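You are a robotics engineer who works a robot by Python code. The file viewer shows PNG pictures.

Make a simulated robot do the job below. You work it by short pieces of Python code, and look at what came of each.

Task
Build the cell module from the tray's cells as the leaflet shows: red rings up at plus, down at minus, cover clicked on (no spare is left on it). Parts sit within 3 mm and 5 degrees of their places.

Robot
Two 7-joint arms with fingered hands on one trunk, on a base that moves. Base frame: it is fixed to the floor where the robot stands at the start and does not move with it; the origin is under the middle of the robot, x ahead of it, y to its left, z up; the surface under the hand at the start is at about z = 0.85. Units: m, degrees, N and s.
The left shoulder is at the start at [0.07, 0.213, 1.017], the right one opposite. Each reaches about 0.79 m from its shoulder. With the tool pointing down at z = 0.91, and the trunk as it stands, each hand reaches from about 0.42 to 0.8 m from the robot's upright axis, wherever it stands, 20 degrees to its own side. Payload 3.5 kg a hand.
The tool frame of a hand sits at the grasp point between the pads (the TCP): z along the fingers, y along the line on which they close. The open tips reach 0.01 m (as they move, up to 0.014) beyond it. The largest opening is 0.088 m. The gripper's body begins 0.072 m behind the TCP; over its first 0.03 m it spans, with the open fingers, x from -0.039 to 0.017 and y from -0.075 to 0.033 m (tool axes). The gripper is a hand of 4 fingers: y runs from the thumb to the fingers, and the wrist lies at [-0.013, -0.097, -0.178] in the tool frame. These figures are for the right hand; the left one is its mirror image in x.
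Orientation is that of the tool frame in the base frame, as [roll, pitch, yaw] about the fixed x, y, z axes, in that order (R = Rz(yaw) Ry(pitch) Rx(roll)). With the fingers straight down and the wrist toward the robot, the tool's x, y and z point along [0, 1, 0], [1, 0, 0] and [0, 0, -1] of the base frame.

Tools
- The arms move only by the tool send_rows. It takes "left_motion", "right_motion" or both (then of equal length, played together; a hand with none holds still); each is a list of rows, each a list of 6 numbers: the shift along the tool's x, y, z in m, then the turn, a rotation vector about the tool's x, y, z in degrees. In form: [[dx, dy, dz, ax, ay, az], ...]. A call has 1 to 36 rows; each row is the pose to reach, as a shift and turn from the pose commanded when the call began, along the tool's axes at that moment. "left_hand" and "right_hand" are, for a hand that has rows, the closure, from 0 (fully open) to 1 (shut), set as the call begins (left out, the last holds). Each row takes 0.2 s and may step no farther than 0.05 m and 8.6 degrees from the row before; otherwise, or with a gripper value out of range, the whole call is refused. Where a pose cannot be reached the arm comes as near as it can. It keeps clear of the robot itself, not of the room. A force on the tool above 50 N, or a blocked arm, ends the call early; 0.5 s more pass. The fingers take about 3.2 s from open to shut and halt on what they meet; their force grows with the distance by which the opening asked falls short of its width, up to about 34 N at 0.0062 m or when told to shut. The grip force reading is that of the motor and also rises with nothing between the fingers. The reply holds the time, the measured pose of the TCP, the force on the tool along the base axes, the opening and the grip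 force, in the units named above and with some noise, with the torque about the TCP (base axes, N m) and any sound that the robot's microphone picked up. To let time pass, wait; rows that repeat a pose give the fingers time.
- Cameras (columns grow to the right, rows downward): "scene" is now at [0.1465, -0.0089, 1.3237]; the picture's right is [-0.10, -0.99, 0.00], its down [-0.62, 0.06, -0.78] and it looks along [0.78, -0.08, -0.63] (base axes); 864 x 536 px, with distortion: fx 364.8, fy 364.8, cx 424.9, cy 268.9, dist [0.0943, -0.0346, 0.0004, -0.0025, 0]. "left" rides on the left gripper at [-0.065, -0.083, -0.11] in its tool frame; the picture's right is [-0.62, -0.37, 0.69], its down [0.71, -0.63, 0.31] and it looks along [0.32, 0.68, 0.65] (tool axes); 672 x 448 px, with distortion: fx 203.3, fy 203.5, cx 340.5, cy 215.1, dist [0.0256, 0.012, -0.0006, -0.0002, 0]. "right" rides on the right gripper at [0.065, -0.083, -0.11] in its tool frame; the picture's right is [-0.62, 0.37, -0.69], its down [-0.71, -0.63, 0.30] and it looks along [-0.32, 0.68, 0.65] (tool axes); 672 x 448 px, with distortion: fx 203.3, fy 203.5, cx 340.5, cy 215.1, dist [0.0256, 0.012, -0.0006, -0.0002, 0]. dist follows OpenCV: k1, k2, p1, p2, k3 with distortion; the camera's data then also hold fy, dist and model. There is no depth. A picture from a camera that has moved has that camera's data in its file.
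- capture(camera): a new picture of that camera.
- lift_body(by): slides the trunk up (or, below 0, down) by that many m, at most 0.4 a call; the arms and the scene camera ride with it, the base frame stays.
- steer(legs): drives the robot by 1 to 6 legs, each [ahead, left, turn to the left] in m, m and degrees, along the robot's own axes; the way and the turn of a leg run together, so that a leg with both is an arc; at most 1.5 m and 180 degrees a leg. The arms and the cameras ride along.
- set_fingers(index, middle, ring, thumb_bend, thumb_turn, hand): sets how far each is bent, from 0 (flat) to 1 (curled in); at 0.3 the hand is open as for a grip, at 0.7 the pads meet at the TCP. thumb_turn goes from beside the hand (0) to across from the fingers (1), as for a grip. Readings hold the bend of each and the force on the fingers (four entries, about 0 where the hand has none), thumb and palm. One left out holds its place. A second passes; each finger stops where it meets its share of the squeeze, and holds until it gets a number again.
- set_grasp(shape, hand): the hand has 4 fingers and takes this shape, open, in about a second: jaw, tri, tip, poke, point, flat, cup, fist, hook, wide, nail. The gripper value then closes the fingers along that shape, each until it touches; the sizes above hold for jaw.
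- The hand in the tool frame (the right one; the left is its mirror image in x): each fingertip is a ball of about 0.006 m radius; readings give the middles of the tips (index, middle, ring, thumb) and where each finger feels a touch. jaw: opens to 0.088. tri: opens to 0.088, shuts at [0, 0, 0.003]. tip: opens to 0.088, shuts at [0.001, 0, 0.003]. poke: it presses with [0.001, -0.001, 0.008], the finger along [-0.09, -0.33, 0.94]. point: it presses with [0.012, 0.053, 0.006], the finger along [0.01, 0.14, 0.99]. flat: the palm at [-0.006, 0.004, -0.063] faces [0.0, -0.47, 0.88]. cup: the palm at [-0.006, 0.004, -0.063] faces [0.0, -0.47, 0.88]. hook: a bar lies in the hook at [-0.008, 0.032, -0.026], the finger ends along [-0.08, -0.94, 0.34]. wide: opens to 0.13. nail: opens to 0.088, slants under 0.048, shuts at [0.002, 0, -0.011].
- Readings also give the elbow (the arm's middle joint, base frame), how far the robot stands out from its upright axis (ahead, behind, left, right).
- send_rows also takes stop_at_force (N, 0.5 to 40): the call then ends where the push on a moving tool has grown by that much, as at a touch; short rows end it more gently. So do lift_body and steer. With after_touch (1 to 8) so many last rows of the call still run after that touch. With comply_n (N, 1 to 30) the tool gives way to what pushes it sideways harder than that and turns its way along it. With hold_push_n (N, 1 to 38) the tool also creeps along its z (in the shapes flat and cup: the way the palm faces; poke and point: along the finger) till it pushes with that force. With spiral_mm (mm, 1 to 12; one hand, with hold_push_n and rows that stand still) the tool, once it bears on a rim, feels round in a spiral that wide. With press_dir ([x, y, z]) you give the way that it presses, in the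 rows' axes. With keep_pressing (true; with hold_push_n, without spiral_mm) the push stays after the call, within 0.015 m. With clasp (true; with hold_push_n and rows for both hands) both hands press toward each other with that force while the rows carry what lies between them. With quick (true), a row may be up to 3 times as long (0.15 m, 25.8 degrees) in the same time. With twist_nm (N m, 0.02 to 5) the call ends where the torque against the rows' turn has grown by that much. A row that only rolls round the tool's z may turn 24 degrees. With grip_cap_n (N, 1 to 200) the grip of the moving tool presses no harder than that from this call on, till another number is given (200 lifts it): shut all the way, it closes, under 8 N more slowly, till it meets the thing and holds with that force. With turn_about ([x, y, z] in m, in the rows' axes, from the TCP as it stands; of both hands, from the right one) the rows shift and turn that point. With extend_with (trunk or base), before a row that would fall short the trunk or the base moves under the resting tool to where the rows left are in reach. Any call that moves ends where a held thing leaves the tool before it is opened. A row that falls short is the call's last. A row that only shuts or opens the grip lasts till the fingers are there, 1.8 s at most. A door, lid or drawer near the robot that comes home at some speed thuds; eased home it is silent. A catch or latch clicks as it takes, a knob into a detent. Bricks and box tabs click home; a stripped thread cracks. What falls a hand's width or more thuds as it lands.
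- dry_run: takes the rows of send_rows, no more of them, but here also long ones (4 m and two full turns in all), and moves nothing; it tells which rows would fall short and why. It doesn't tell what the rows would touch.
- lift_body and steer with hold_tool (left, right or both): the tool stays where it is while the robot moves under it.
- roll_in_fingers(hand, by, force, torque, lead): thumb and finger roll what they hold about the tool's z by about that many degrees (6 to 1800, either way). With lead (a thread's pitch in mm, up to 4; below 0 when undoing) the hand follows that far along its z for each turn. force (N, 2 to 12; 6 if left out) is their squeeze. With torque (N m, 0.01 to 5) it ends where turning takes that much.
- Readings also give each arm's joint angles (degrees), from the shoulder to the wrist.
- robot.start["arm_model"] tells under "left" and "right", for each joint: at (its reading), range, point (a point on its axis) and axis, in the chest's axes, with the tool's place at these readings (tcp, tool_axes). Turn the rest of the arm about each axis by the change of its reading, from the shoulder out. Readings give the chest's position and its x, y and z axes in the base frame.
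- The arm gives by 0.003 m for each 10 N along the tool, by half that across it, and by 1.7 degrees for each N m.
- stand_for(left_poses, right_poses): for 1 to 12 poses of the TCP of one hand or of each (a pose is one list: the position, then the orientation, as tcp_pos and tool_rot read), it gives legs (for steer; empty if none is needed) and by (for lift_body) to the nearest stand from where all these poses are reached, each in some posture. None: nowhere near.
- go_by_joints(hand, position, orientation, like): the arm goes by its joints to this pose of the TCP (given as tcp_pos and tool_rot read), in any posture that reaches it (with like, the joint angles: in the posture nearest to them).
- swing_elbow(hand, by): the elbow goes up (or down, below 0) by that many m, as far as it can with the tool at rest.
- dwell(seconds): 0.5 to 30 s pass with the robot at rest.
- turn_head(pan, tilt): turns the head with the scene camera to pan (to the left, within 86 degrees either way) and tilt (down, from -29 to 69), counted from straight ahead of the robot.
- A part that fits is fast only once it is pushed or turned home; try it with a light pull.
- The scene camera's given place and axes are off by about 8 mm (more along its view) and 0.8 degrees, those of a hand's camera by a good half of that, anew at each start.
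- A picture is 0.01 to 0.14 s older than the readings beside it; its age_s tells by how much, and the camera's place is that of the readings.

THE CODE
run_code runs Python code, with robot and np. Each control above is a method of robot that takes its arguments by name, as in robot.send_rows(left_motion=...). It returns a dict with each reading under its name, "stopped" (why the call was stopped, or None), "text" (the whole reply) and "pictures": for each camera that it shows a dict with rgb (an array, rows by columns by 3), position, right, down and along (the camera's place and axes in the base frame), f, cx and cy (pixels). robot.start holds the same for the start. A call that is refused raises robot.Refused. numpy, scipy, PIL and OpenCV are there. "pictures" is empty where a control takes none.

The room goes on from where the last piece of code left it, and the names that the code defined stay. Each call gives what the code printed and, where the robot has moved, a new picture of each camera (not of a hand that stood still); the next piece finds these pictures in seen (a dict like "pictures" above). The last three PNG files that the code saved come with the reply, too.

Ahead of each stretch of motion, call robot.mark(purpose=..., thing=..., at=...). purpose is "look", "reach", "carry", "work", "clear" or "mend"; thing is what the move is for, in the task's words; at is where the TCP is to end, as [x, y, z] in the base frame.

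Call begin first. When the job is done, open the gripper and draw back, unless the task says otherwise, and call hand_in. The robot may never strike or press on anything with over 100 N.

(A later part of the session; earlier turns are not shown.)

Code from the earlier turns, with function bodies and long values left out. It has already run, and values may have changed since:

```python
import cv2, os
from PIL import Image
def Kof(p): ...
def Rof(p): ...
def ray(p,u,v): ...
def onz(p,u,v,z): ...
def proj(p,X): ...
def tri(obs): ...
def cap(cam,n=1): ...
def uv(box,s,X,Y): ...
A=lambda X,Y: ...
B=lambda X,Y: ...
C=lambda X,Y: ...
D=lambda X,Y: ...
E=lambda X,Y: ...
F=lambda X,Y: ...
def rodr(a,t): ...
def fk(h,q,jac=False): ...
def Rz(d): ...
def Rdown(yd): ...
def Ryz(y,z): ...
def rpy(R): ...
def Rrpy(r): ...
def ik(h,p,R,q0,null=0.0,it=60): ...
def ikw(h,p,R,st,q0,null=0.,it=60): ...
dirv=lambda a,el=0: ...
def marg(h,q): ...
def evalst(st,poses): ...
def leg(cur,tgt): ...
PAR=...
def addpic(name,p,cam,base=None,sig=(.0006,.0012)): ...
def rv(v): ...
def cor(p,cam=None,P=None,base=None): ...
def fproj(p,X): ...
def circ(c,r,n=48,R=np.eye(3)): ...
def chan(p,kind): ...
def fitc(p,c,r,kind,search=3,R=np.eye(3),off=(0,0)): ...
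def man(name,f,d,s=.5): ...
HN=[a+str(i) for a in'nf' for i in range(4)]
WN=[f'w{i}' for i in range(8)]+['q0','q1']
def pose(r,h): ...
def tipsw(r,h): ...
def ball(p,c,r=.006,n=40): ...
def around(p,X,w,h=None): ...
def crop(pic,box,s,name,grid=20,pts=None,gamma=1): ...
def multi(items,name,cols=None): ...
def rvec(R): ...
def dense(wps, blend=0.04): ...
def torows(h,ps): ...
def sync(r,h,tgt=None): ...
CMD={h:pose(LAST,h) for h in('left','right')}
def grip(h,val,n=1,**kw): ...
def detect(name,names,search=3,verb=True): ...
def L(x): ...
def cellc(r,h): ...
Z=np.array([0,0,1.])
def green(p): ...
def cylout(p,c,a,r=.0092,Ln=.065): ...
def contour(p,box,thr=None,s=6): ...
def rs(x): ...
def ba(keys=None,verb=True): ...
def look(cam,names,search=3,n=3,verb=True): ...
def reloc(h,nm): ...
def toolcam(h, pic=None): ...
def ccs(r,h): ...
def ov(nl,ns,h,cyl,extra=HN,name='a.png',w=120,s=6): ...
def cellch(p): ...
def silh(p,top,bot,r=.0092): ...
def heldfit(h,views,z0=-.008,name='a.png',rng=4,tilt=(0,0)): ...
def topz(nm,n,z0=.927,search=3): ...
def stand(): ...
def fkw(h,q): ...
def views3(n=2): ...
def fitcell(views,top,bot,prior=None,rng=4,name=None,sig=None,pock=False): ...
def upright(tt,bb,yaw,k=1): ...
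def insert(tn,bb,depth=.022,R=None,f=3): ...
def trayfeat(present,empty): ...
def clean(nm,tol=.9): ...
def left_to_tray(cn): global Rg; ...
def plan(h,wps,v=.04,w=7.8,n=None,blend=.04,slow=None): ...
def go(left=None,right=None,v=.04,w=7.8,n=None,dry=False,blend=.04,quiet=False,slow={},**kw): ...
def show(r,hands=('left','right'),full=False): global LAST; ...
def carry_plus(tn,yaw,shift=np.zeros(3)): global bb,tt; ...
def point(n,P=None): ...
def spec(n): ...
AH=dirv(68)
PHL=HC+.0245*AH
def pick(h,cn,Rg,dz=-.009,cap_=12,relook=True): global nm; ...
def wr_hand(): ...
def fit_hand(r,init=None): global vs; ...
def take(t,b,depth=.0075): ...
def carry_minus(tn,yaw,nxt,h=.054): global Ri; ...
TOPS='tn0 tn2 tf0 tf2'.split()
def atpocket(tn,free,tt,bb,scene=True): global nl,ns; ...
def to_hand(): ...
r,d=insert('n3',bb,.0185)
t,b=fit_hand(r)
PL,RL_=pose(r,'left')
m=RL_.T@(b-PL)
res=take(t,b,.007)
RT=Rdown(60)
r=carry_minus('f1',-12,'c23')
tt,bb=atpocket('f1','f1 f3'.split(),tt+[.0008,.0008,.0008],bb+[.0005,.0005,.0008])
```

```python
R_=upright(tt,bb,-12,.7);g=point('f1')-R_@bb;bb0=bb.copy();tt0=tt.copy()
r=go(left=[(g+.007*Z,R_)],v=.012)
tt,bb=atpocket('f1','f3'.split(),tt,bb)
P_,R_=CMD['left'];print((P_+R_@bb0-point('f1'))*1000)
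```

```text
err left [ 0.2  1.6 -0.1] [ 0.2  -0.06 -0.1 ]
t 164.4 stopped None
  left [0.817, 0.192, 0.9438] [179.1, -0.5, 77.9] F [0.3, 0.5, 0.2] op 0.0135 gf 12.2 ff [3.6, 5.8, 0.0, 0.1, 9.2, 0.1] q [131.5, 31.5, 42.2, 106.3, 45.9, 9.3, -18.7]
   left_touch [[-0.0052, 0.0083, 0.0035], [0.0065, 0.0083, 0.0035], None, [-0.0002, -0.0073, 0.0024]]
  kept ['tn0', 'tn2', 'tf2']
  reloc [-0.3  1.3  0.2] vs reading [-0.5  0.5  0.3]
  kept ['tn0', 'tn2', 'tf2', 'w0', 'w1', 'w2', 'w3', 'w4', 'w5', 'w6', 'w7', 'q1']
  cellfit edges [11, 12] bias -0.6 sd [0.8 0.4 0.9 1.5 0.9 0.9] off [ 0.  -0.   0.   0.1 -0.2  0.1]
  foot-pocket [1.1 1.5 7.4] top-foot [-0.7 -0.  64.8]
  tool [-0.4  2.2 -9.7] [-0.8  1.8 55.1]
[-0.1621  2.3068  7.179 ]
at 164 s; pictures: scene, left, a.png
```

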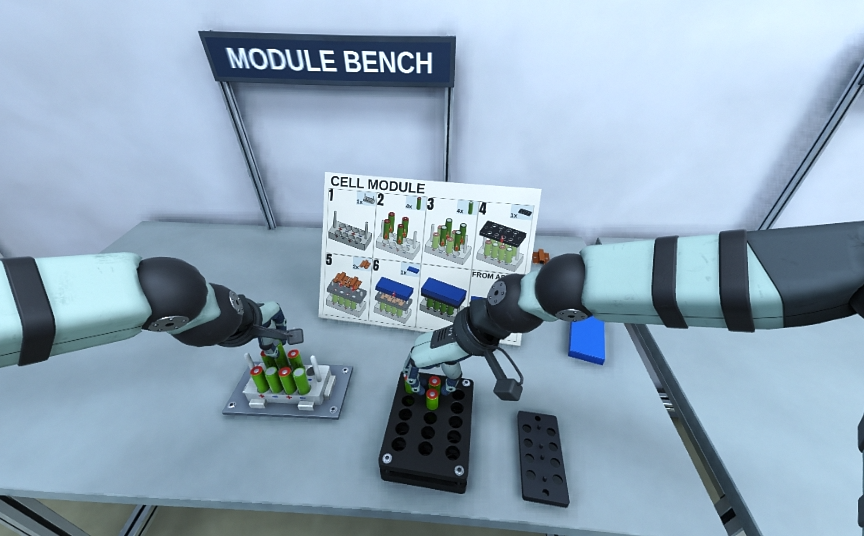

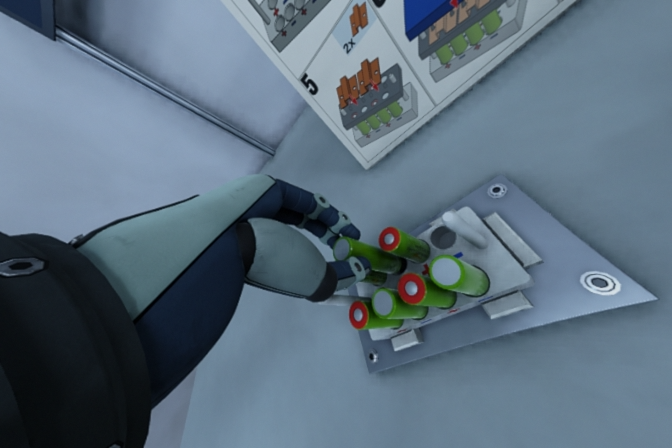

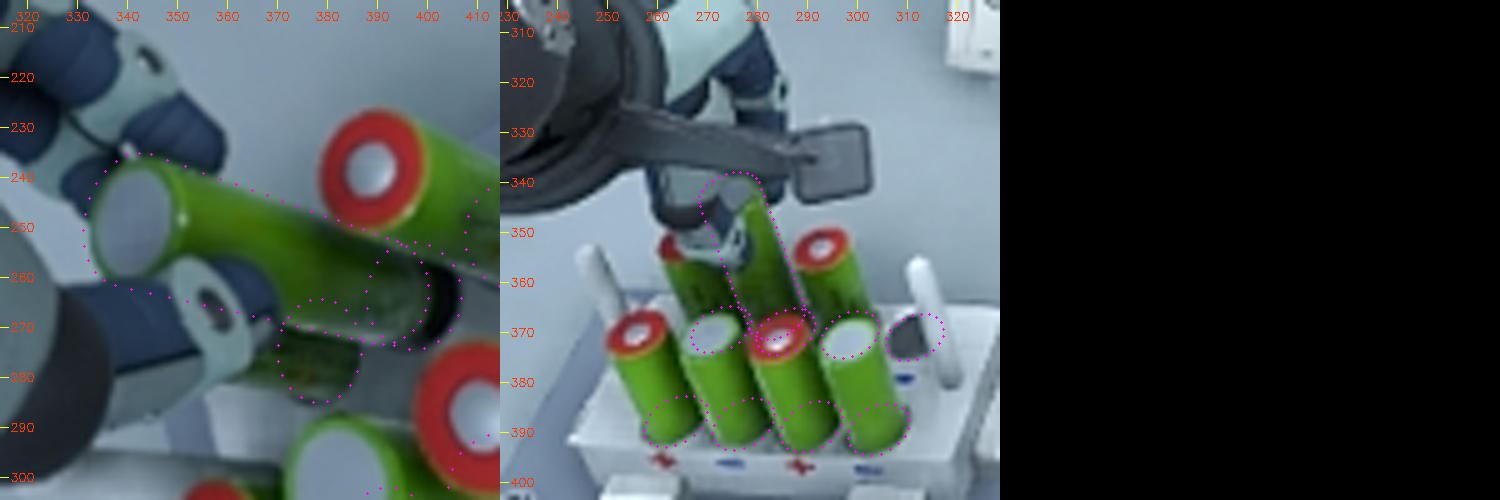

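```python
bb=.7*bb0+.3*bb
r,d=insert('f1',bb,.016)
assert d>.010
robot.mark(purpose='clear',thing='cell in its minus pocket',at=L(PHL+.045*AH))
r=grip('left',0.765)
nl=look('left',TOPS,verb=False);clean(nl);p=cor(nl)
crop(p,(300,190,440,330),5,'a.png',10,np.vstack([fproj(p,circ(point('t'+n),.0092,24)) for n in HN]))
robot.mark(purpose='reach',thing='cell in the tray',at=L(point('c23')-.008*Z))
r=pick('right','c23',RT,dz=-.008)
```

```text
err left [-0.2  0.3 -0.1] [ 0.01  0.02 -0.07]
t 166.1 stopped None
  left [0.8161, 0.1908, 0.9207] [179.1, -0.5, 77.9] F [-0.4, 0.3, -0.1] op 0.0136 gf 12.5 ff [3.9, 6.4, 0.1, 0.0, 9.6, 0.1] q [128.2, 31.4, 42.3, 106.3, 44.9, 12.3, -18.8]
   left_touch [[-0.0046, 0.0094, 0.0027], [0.0049, 0.008, 0.0033], None, [-0.0004, -0.0081, 0.0022]]
  depth 0.0161
  err left [-0.1 -0.1  0.2] [-0.17  0.15 -0.13]
t 167.6 stopped None
  left [0.8161, 0.1905, 0.921] [179.2, -0.3, 77.8] F [-0.5, 0.9, 0.0] op 0.0199 gf 0.1 ff [0.1, 0.0, 0.0, 0.0, 0.0, 0.1] q [128.2, 31.4, 42.4, 106.3, 44.9, 12.3, -18.8]
   left_mean force [0.16, -0.01, -0.36]
   right_mean force [0.06, 0.1, 0.0]
  tips [[-0.0072, 0.0153, 0.0036], [0.0067, 0.0157, 0.0034], [0.0202, -0.0052, -0.0505], [-0.0004, -0.0164, 0.002]]
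  kept ['tn0', 'tn2', 'tf2']
  kept ['c23', 'e10', 'e11', 'e12', 'e13', 'e20', 'e21', 'e22', 'c31', 'c32', 'c33', 'c34']
  reloc [-0.3 -0.7 -1.4] vs reading [-0.4 -0.9 -0.6]
  err right [0.6 1.1 1.1] [ 0.07 -0.27  0.  ]
t 169.1 stopped None
  right [0.6614, -0.0239, 0.9167] [179.8, 0.2, 150.0] F [0.9, 0.0, 0.0] op 0.0235 gf 0.0 ff [0.1, 0.0, 0.0, 0.0, 0.0, 0.0] q [126.9, 29.5, 42.8, 110.7, 15.5, -15.7, -77.1]
  err right [-0.8  0.1 -0.4] [-0.14 -0.04 -0.  ]
t 170.6 stopped None
  right [0.6603, -0.0244, 0.9157] [180.0, 0.2, 150.0] F [-0.4, 0.4, 0.0] op 0.0139 gf 12.5 ff [4.7, 5.3, 0.0, 0.1, 9.5, 0.0] q [126.8, 29.5, 42.8, 110.7, 15.4, -15.6, -77.2]
   left_mean force [0.03, 0.29, -0.07]
   right_mean force [-0.13, -0.23, 0.0]
   right_touch [[0.005, 0.0086, 0.0027], [-0.0056, 0.0091, 0.0029], None, [-0.0006, -0.0061, 0.0022]]
  tips [[0.0067, 0.0118, 0.0029], [-0.0077, 0.012, 0.0032], [-0.0209, -0.0055, -0.0521], [0.0011, -0.0107, 0.002]]
[-0.0007  0.0022  0.0026]
at 171 s; pictures: scene, right, left, a.png
```

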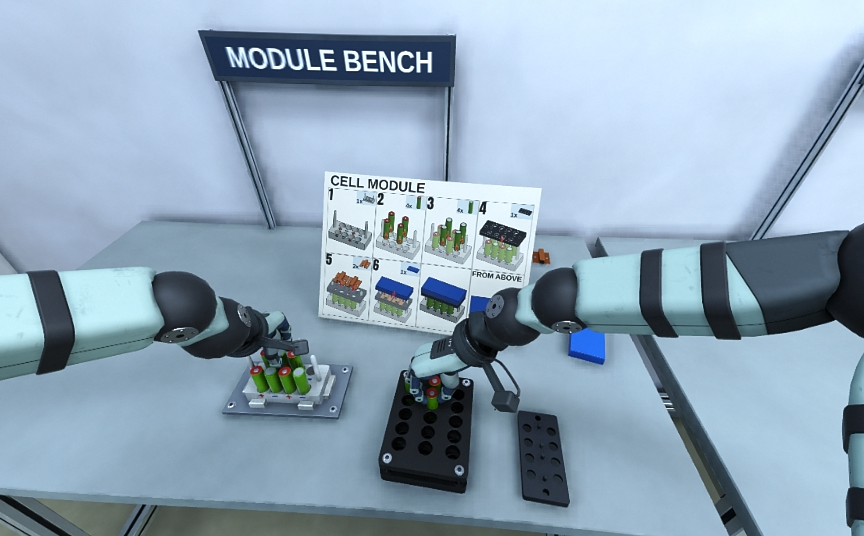

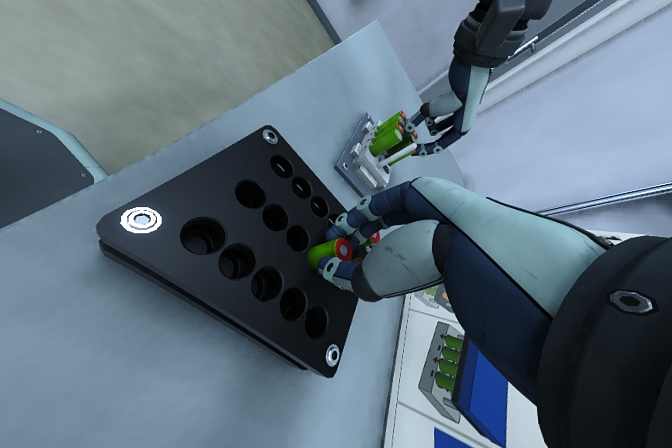

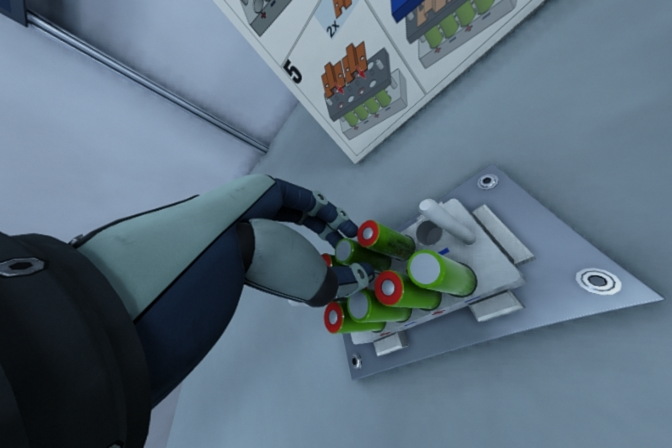

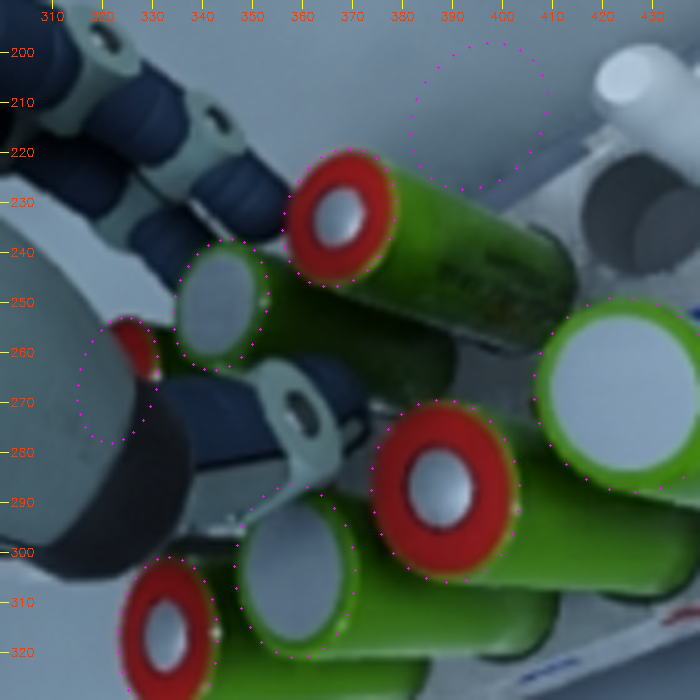

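```python
r=to_hand();assert r['stopped'] is None
t,b=fit_hand(r)
PL,RL_=pose(r,'left');m=RL_.T@(b-PL);assert np.linalg.norm(m[:2])<.008
res=take(t,b,.0065);print(res)
```

```text
24 rows: every row is in reach
  err left [-0.6  0.1  0.5] [-0.03 -0.1  -0.  ]
  err right [0.6 2.3 0. ] [-0.03  0.3  -0.2 ]
t 176.0 stopped None
  left [0.7063, 0.1883, 0.9955] [96.0, 89.9, -16.0] F [0.2, -0.4, 0.1] op 0.0212 gf 0.1 ff [0.0, 0.1, 0.0, 0.0, 0.0, 0.0] q [101.6, 75.1, 44.1, 113.2, -28.4, -26.8, -11.7]
  right [0.6723, 0.1034, 0.995] [-117.8, -89.7, 5.6] F [0.6, 0.2, -0.6] op 0.0136 gf 11.9 ff [4.5, 5.5, 0.0, 0.1, 9.6, 0.0] q [76.1, 34.8, 63.6, 126.9, -47.4, 37.5, -38.1]
   right_touch [[0.0048, 0.0081, 0.0032], [-0.0057, 0.0088, 0.0033], None, [-0.0003, -0.0085, 0.0024]]
  cellfit edges [49, 37, 46] bias -0.65 sd [0.4 0.9 0.4 0.6 0.9 0.6] off [ 0.8 -1.6 -0.1 -0.1  0.  -0.   1.1  1.4  0.8]
  in right [-0.7  2.9 -7.4] [-3.2  0.2 57.2] in left: minus [ 3.9  0.7 34.2] red [ 1.2  3.2 98.9]
  err left [-0.5 -0.2  0.2] [ 0.31 -0.04 -0.3 ]
t 177.5 stopped None
  left [0.6904, 0.1504, 0.9921] [-5.6, 88.9, -116.6] F [-0.2, -0.1, 0.8] op 0.0212 gf 0.0 ff [0.0, 0.0, 0.1, 0.0, 0.0, 0.0] q [96.3, 71.0, 47.0, 118.0, -30.6, -18.0, -14.5]
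   right_touch [[0.0052, 0.008, 0.0035], [-0.0052, 0.0087, 0.0028], None, [0.0003, -0.0085, 0.0019]]
  cellfit edges [52, 39, 49] bias -0.66 sd [0.4 0.8 0.4 0.6 0.9 0.5] off [ 0.6 -1.1  0.5 -0.   0.  -0.   1.1  1.   0.8]
  in right [-1.4  3.  -8. ] [-3.6  0.7 56.7] in left: minus [ 0.4  1.8 -6.4] red [-0.7  2.6 58.4]
  err left [ 0.1 -0.  -0.1] [ 0.15  0.18 -0.05]
t 178.8 stopped None
  left [0.6907, 0.1505, 0.9919] [-13.9, 88.8, -124.8] F [-0.6, -0.1, -0.1] op 0.0155 gf 11.7 ff [4.4, 4.5, 0.0, 0.0, 8.2, 0.0] q [96.3, 71.1, 47.0, 118.0, -30.6, -18.0, -14.4]
   left_mean force [-0.06, -0.17, -0.06]
   left_touch [[-0.0049, 0.0102, 0.0032], [0.0049, 0.0092, 0.0031], None, [0.0005, -0.0066, 0.0019]]
   right_mean force [0.06, 0.35, -0.33]
   right_touch [[0.0026, 0.0075, 0.0021], [-0.0057, 0.0091, 0.0026], None, [0.0001, -0.0079, 0.0018]]
  tips [[-0.0071, 0.013, 0.0026], [0.0074, 0.0115, 0.0031], [0.0209, -0.0067, -0.0505], [-0.0007, -0.0125, 0.0025]]
  err right [ 0.1 -2.9  0.6] [0. 0. 0.]
t 180.9 stopped None
  right [0.6724, 0.1005, 0.9956] [-117.8, -89.7, 5.6] F [0.1, -0.3, 0.5] op 0.0233 gf 0.0 ff [0.0, 0.1, 0.0, 0.0, 0.0, 0.0] q [76.1, 35.0, 63.5, 126.9, -47.5, 37.2, -38.1]
   left_mean force [-0.08, 0.24, 0.11]
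   left_touch [[-0.0057, 0.0091, 0.0028], [0.0034, 0.0086, 0.0025], None, [-0.0005, -0.0072, 0.0015]]
   right_mean force [-0.08, -0.14, -0.2]
  tips [[0.007, 0.0176, 0.0028], [-0.0062, 0.0177, 0.0033], [-0.0212, -0.0057, -0.0473], [-0.0002, -0.0177, 0.003]]
[4.6, 5.8, 0.0, 0.0, 9.6, 0.0] 0.014
  cellfit edges [44, 39, 47] bias -0.63 sd [0.3 0.9 0.4 0.6 0.9 0.5] off [ 0.8 -1.1  0.5 -0.1  0.  -0.   1.2  1.   1. ]
  in right [-3.8  0.2 -4.9] [-3.7  0.1 59.9] in left: minus [-0.1  2.2 -6.7] red [ 1.   1.  58.1]
(array([-0.0001,  0.0022, -0.0067]), array([0.001 , 0.001 , 0.0581]))
at 181 s; pictures: scene, right, left, a.png
```

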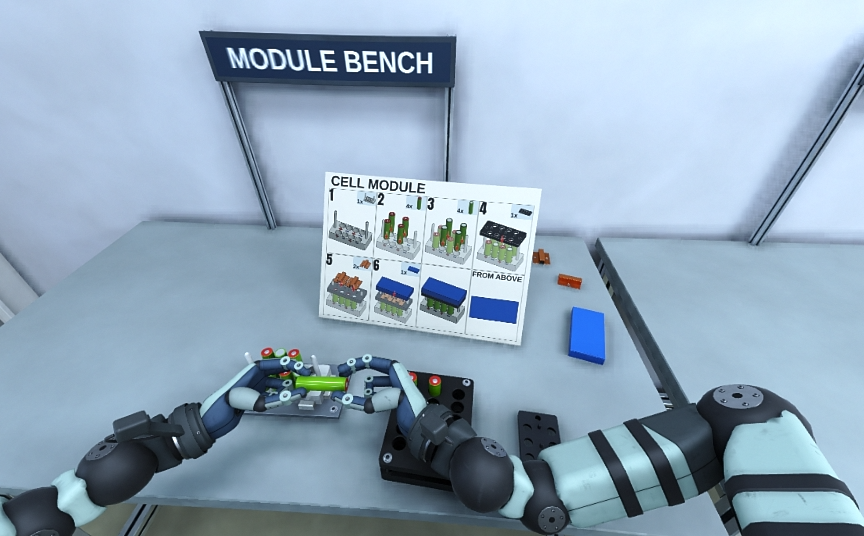

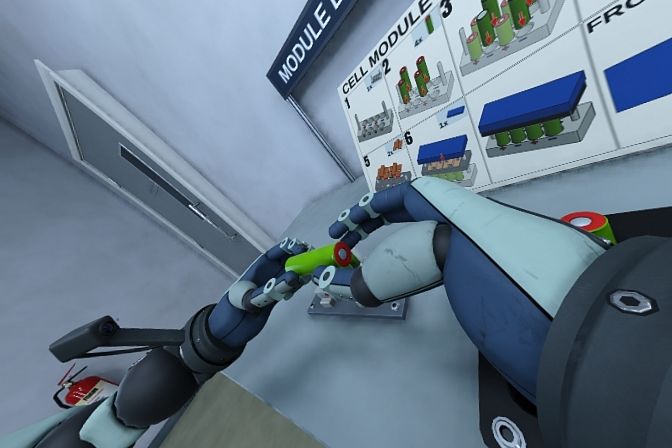

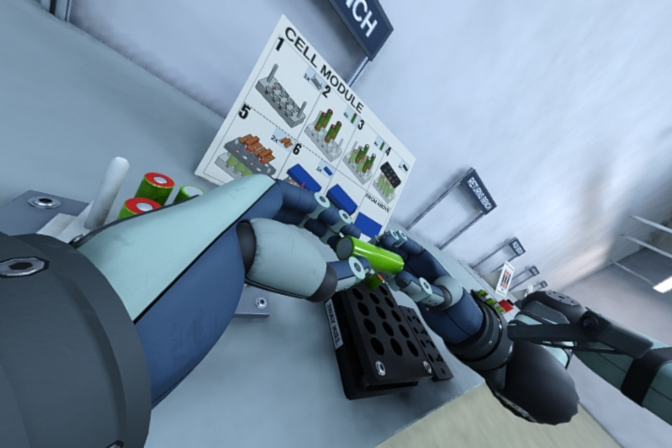

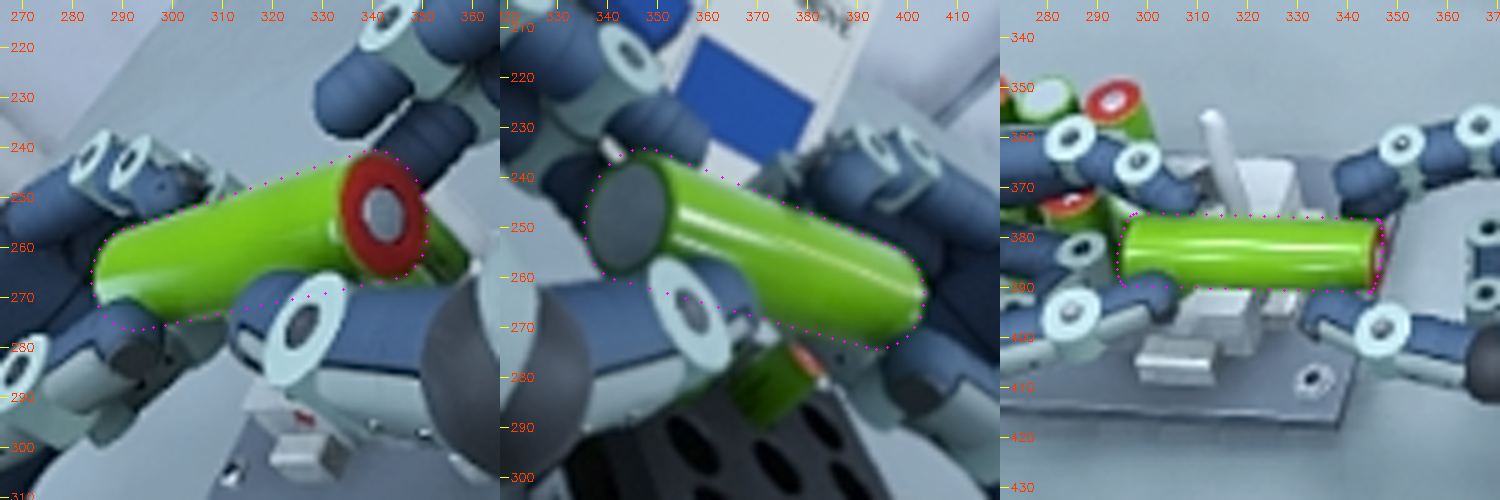

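```python
tt,bb=res;RP=Rdown(PAR['plate'][3]+90);pc=PAR['plate'][:3].copy()
tg=point('f3');Ri=upright(tt,bb,-34,.6);g=tg-Ri@bb
robot.mark(purpose='carry',thing='cell, red ring down, to a minus pocket',at=L(g-.0185*Z))
pl,Rl=CMD['left'];pr,Rr=CMD['right']
WL=[(pl-Rl@[0,0,.02],Rl,.006),(np.r_[g[:2],1.024],Ri,(.008,.015)),(g+.054*Z,Ri)]
WR=[(pr-Rr@[0,0,.022],Rr,.006),(pc+.115*Z,RP,(.01,.03)),(pc+.04*Z,RP)]
k=dict(left=WL,right=WR,v=.03,w=7.5,slow={'left':(.012,.009),'right':(.014,.009)})
assert go(dry=True,**k)
r=go(right_hand=0.13,**k);assert r['stopped'] is None
tt,bb=atpocket('f3',['f3'],tt,bb)
```

```text
23 rows: every row is in reach
  err left [ 0.6 -1.  -1. ] [0.11 0.22 0.1 ]
  err right [ 1.5  1.  -1.2] [ 0.18 -0.09 -0.35]
t 186.7 stopped None
  left [0.7992, 0.1484, 0.9927] [179.6, 0.6, 56.1] F [0.2, 0.1, -1.1] op 0.0142 gf 11.5 ff [5.8, 5.6, 0.1, 0.1, 10.2, 0.0] q [137.1, 32.0, 43.0, 104.4, 36.6, -4.6, -36.9]
  right [0.5576, -0.1568, 0.9025] [179.8, 0.0, 152.0] F [0.2, -0.4, 0.0] op 0.0776 gf 0.0 ff [0.1, 0.0, 0.0, 0.0, 0.0, 0.0] q [134.1, 65.5, 39.5, 123.7, 36.7, -21.5, -104.2]
   left_touch [[-0.0062, 0.0094, 0.0034], [0.0051, 0.0093, 0.0035], None, [-0.0003, -0.0084, 0.002]]
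  kept ['tn0', 'tn2', 'tf0', 'tf2']
  reloc [ 0.3 -0.9  0.1] vs reading [-0.  -0.5  0.6]
  kept ['tf2', 'w2', 'w6', 'w7']
  cellfit edges [40, 42] bias -0.61 sd [0.8 0.3 0.8 0.6 0.2 0.8] off [-0.   0.  -0.   0.1 -0.2  0.1]
  foot-pocket [-1.4 -2.7 53.6] top-foot [ 2.3  0.6 64.8]
  tool [-0.1  2.4 -6.7] [-1.2  0.3 58.1]
at 187 s; pictures: scene, right, left, a.png
```

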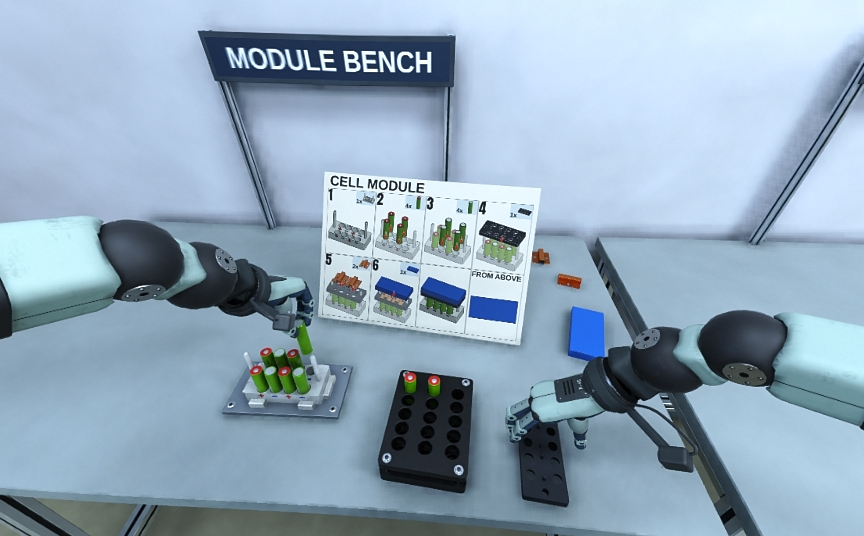

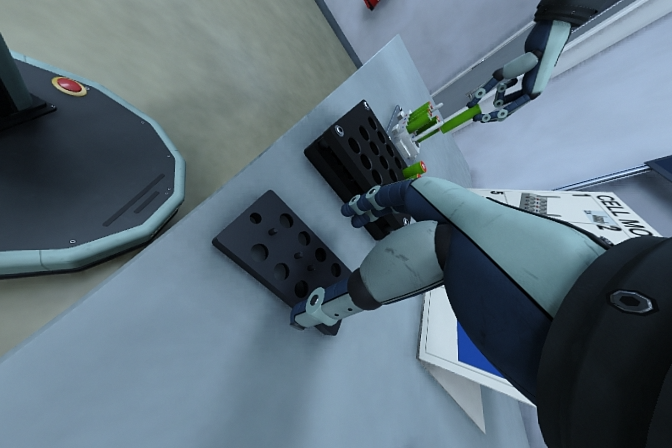

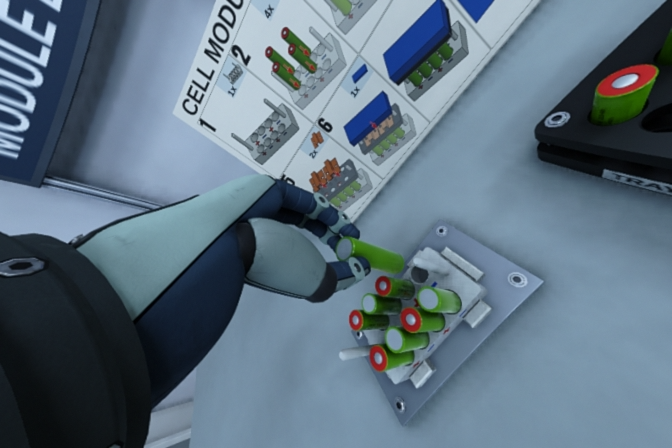

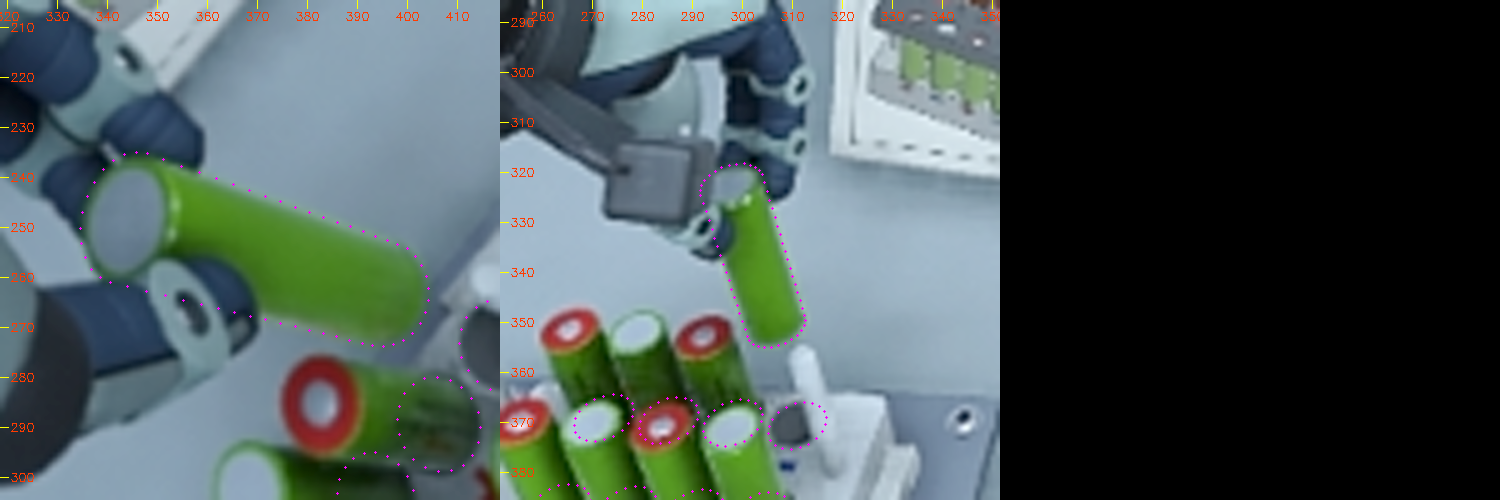

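```python
R_=upright(tt,bb,-34,.7);g=point('f3')-R_@bb;bb0=bb.copy();tt0=tt.copy()
r=go(left=[(g+.007*Z,R_)],v=.012)
tt,bb=atpocket('f3',[],tt,bb)
P_,R_=CMD['left'];print((P_+R_@bb0-point('f3'))*1000)
```

```text
err left [ 0.5  0.3 -0.8] [ 0.17 -0.12 -0.31]
t 188.3 stopped None
  left [0.7996, 0.1504, 0.9458] [178.7, -0.9, 55.7] F [0.0, 0.4, -0.1] op 0.0143 gf 12.5 ff [5.3, 4.6, 0.0, 0.0, 9.6, 0.1] q [132.2, 32.2, 40.5, 106.9, 32.6, 3.4, -38.4]
   left_touch [[-0.0049, 0.0096, 0.003], [0.0049, 0.0075, 0.0032], None, [0.0017, -0.0082, 0.0013]]
  kept ['tn0', 'tn2', 'tf0']
  reloc [ 0.8 -0.3  0.4] vs reading [ 0.5 -0.4  0.8]
  kept ['tn0', 'tf0', 'w2', 'w6', 'w7']
  cellfit edges [20, 19] bias -0.67 sd [0.8 0.3 0.9 1.7 0.5 0.9] off [-0.   0.1 -0.   0.   0.   0. ]
  foot-pocket [-0.8  1.6  6.7] top-foot [ 2.5 -0.9 64.8]
  tool [ 0.7  1.8 -6.3] [-1.  -2.2 58.3]
[1.1463 0.0473 6.9642]
at 188 s; pictures: scene, left, a.png
```

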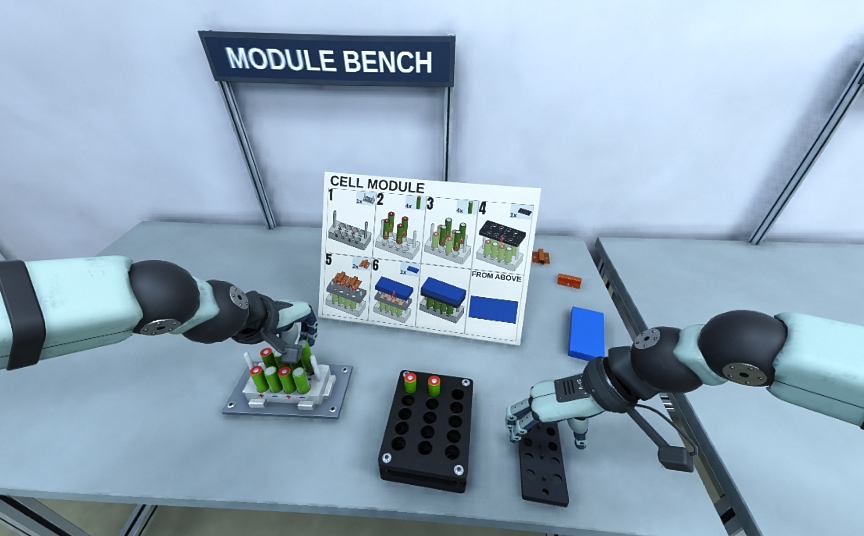

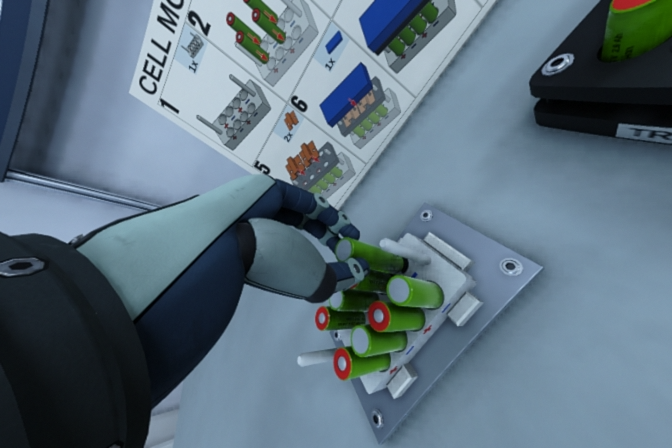

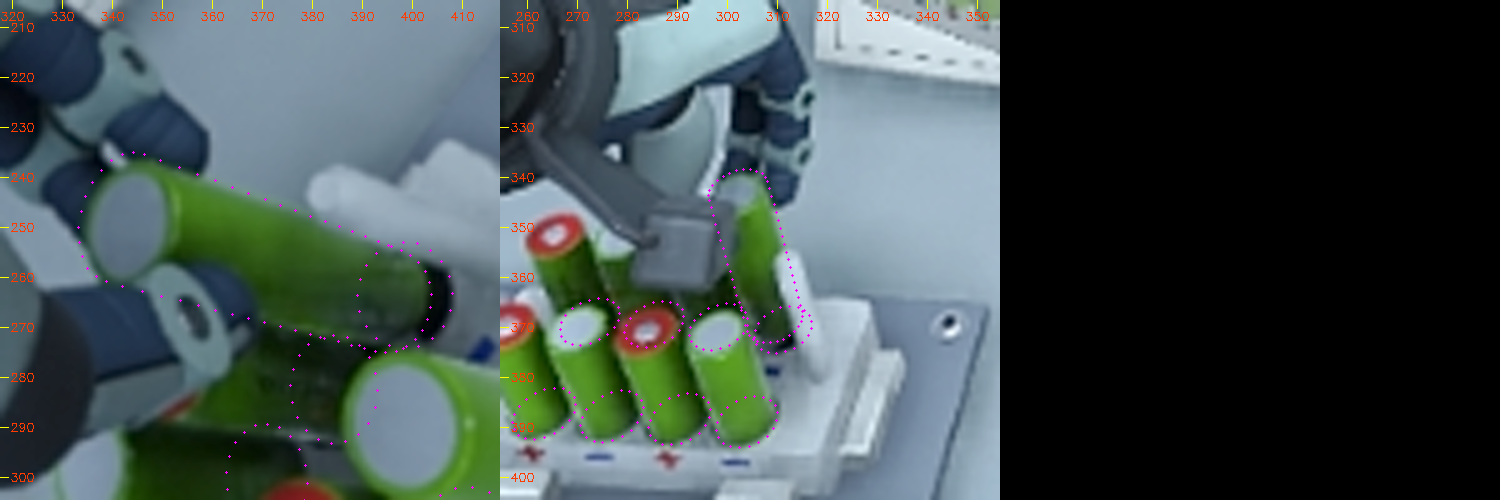

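```python
bb=.85*bb0+.15*bb
r,d=insert('f3',bb,.0175)
assert d>.010
robot.mark(purpose='clear',thing='cell in its minus pocket',at=[0.76,0.36,1.03])
r=grip('left',0.765)
nl=look('left',TOPS,verb=False);clean(nl);p=cor(nl)
crop(p,(280,200,460,400),4,'a.png',20,np.vstack([fproj(p,circ(point('t'+n),.0092,24)) for n in HN]))
nr=look('right',WN);clean(nr);reloc('right',nr)
def rect(c,R,a,b,n=12):
    t=np.linspace(-1,1,n);P=np.r_[np.c_[t*a,0*t+b],np.c_[t*a,0*t-b],np.c_[0*t+a,t*b],np.c_[0*t-a,t*b]];return c+np.c_[P,0*P[:,0]]@R.T
def ortho(p,c,yaw,a,b,res=.0002,gamma=.7):
    # top view on the plane z=c[2]; picture up = yaw direction
    u=np.arange(a,-a,-res);v=np.arange(b,-b,-res);UU,VV=np.meshgrid(u,v,indexing='ij');X=np.array(c)+UU.reshape(-1,1)*dirv(yaw)+VV.reshape(-1,1)*dirv(yaw+90)
    q=fproj(p,X).astype(np.float32).reshape(*UU.shape,2);im=cv2.remap(p['rgb'],q[...,0],q[...,1],cv2.INTER_CUBIC);im=(255*(im/255.)**gamma).astype(np.uint8)
    for k in range(-20,21):
        x=int((b-k*.01)/res);y=int((a-k*.01)/res)
        cv2.putText(im,str(k*10),(x-10,14),0,.35,(255,60,0),1);cv2.putText(im,str(k*10),(2,y+4),0,.35,(255,60,0),1)
        for j in range(-20,21):cv2.circle(im,(x,int((a-j*.01)/res)),1,(255,255,0),-1)
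    return im
def save(ims,name):Image.fromarray(np.hstack(ims)).save(name)
save([ortho(cor(n),pc,PAR['plate'][3],.08,.045) for n in(nr,'R1','S2')],'b.png')
```

```text
err left [-2.4  0.4 -1.1] [-0.    0.04 -0.05]
t 190.0 stopped None
  left [0.7969, 0.1501, 0.9211] [178.7, -0.9, 55.7] F [0.0, 0.6, 0.3] op 0.0143 gf 12.0 ff [5.4, 4.5, 0.1, 0.1, 9.6, 0.0] q [129.2, 31.8, 39.5, 107.1, 30.5, 6.5, -38.9]
   left_touch [[-0.0049, 0.0093, 0.0029], [0.0048, 0.0084, 0.0028], None, [0.0011, -0.008, 0.0013]]
  depth 0.0186
  err left [2.9 0.6 2.3] [0. 0. 0.]
t 191.3 stopped None
  left [0.7998, 0.1507, 0.9234] [178.7, -0.9, 55.7] F [-0.8, -0.6, -0.1] op 0.0203 gf 0.1 ff [0.0, 0.1, 0.0, 0.0, 0.2, 0.1] q [129.3, 31.8, 39.6, 107.0, 30.5, 6.5, -38.9]
   left_mean force [-0.07, -0.01, -0.34]
   right_mean force [-0.01, 0.1, 0.07]
  tips [[-0.0068, 0.0148, 0.003], [0.008, 0.0163, 0.0032], [0.021, -0.0054, -0.0528], [-0.0001, -0.016, 0.0016]]
  kept ['tn0', 'tn2', 'tf0']
R_63 w0(0.2,-1.5 r6.6 s2.6) w1(0.1,-1.4 r6.7 s2.4) w2(0.2,-1.2 r6.6 s2.3) w3(0.4,-1.2 r6.6 s2.4) w4(0.7,-2.0 r6.5 s2.0) w5(0.8,-1.8 r6.4 s1.8) w6(0.3,-1.4 r6.6 s2.1) w7(-2.5,-2.3 r7.0 s1.7) q0(0.4,-1.4 r4.4 s3.6) Xq1(-3.9,-2.7 r1.0 s3.0)
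  kept ['w0', 'w1', 'w2', 'w3', 'w4', 'w5', 'w6', 'q0']
  reloc [ 0.  -1.4 -0.3] vs reading [ 0.  -1.2 -0.4]
at 191 s; pictures: scene, left, a.png, b.png
```

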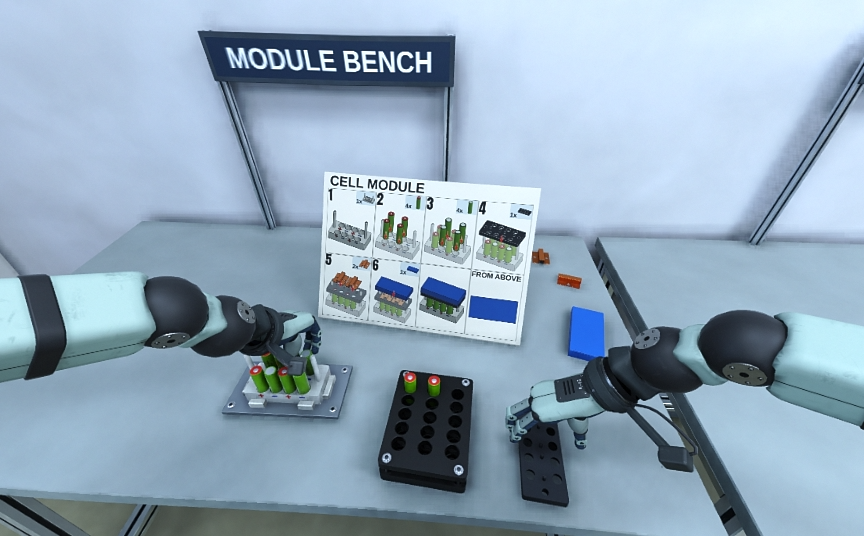

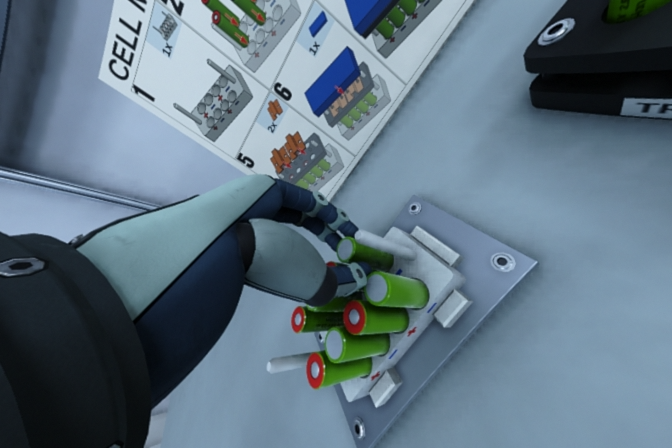

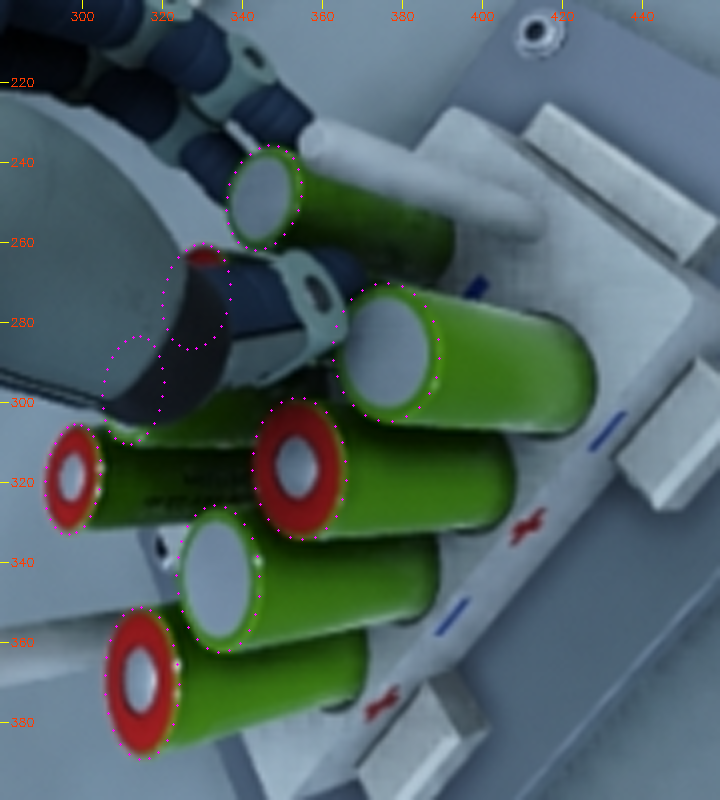

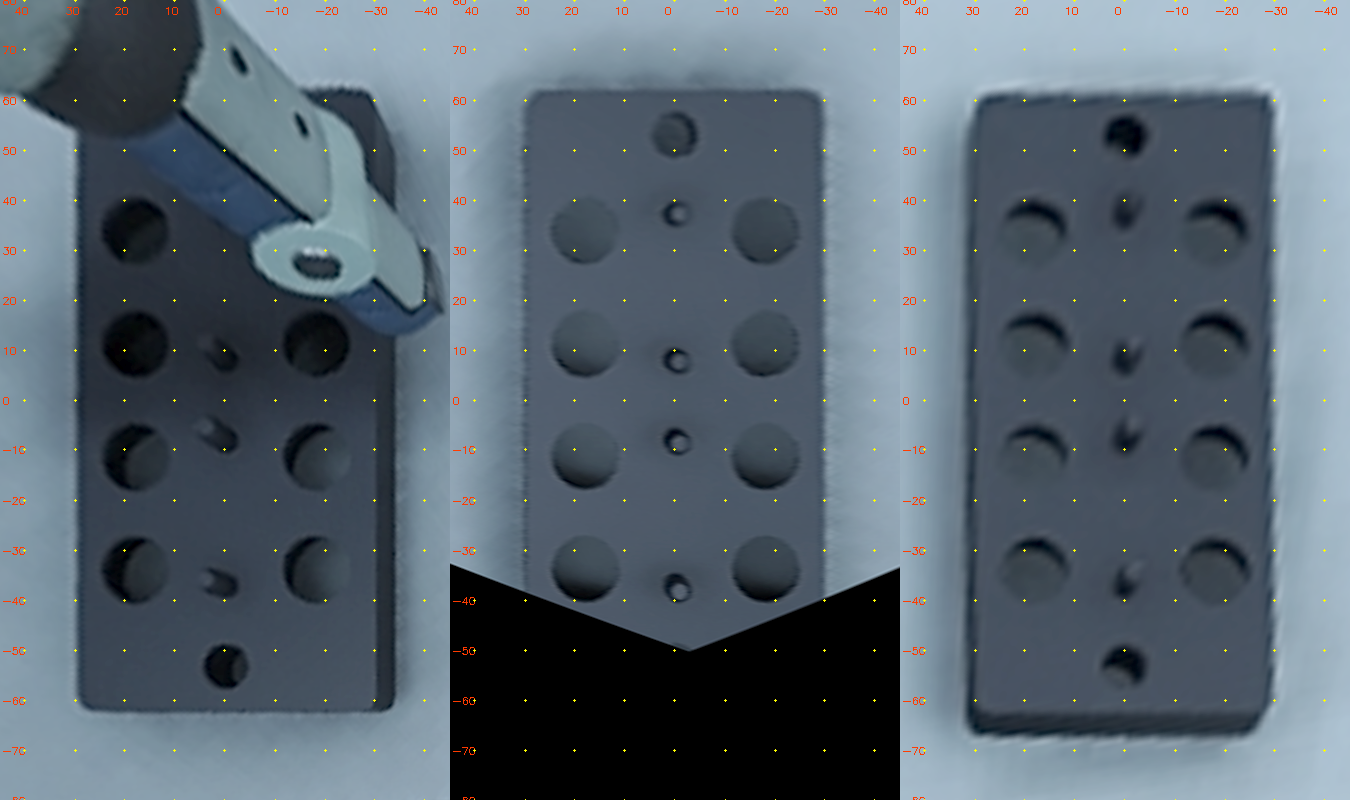

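```python
ZT=.8512
s=cor('S2');b1=onz(s,568,281,ZT+.003);b2=onz(s,540.5,257,ZT+.003);cv_=onz(s,587,333,ZT+.017);print(b1,b2,cv_)
save([ortho(cor(n),np.r_[b1[:2],ZT+.001],-23.3,.04,.04) for n in('S2','R2')]+[ortho(cor('L5'),np.r_[b1[:2],ZT+.001],-23.3,.04,.04)],'a.png')
save([ortho(cor(n),np.r_[b2[:2],ZT+.001],-23.3,.04,.04) for n in('S2','R2','S0')],'b.png')
save([ortho(cor(n),cv_,-30,.09,.05,.00025) for n in('S2','R2','L5')],'c.png')
```

```text
[ 0.8787 -0.4462  0.8542] [ 0.9827 -0.4397  0.8542] [ 0.7207 -0.3697  0.8682]
at 191 s; pictures: a.png, b.png, c.png
```

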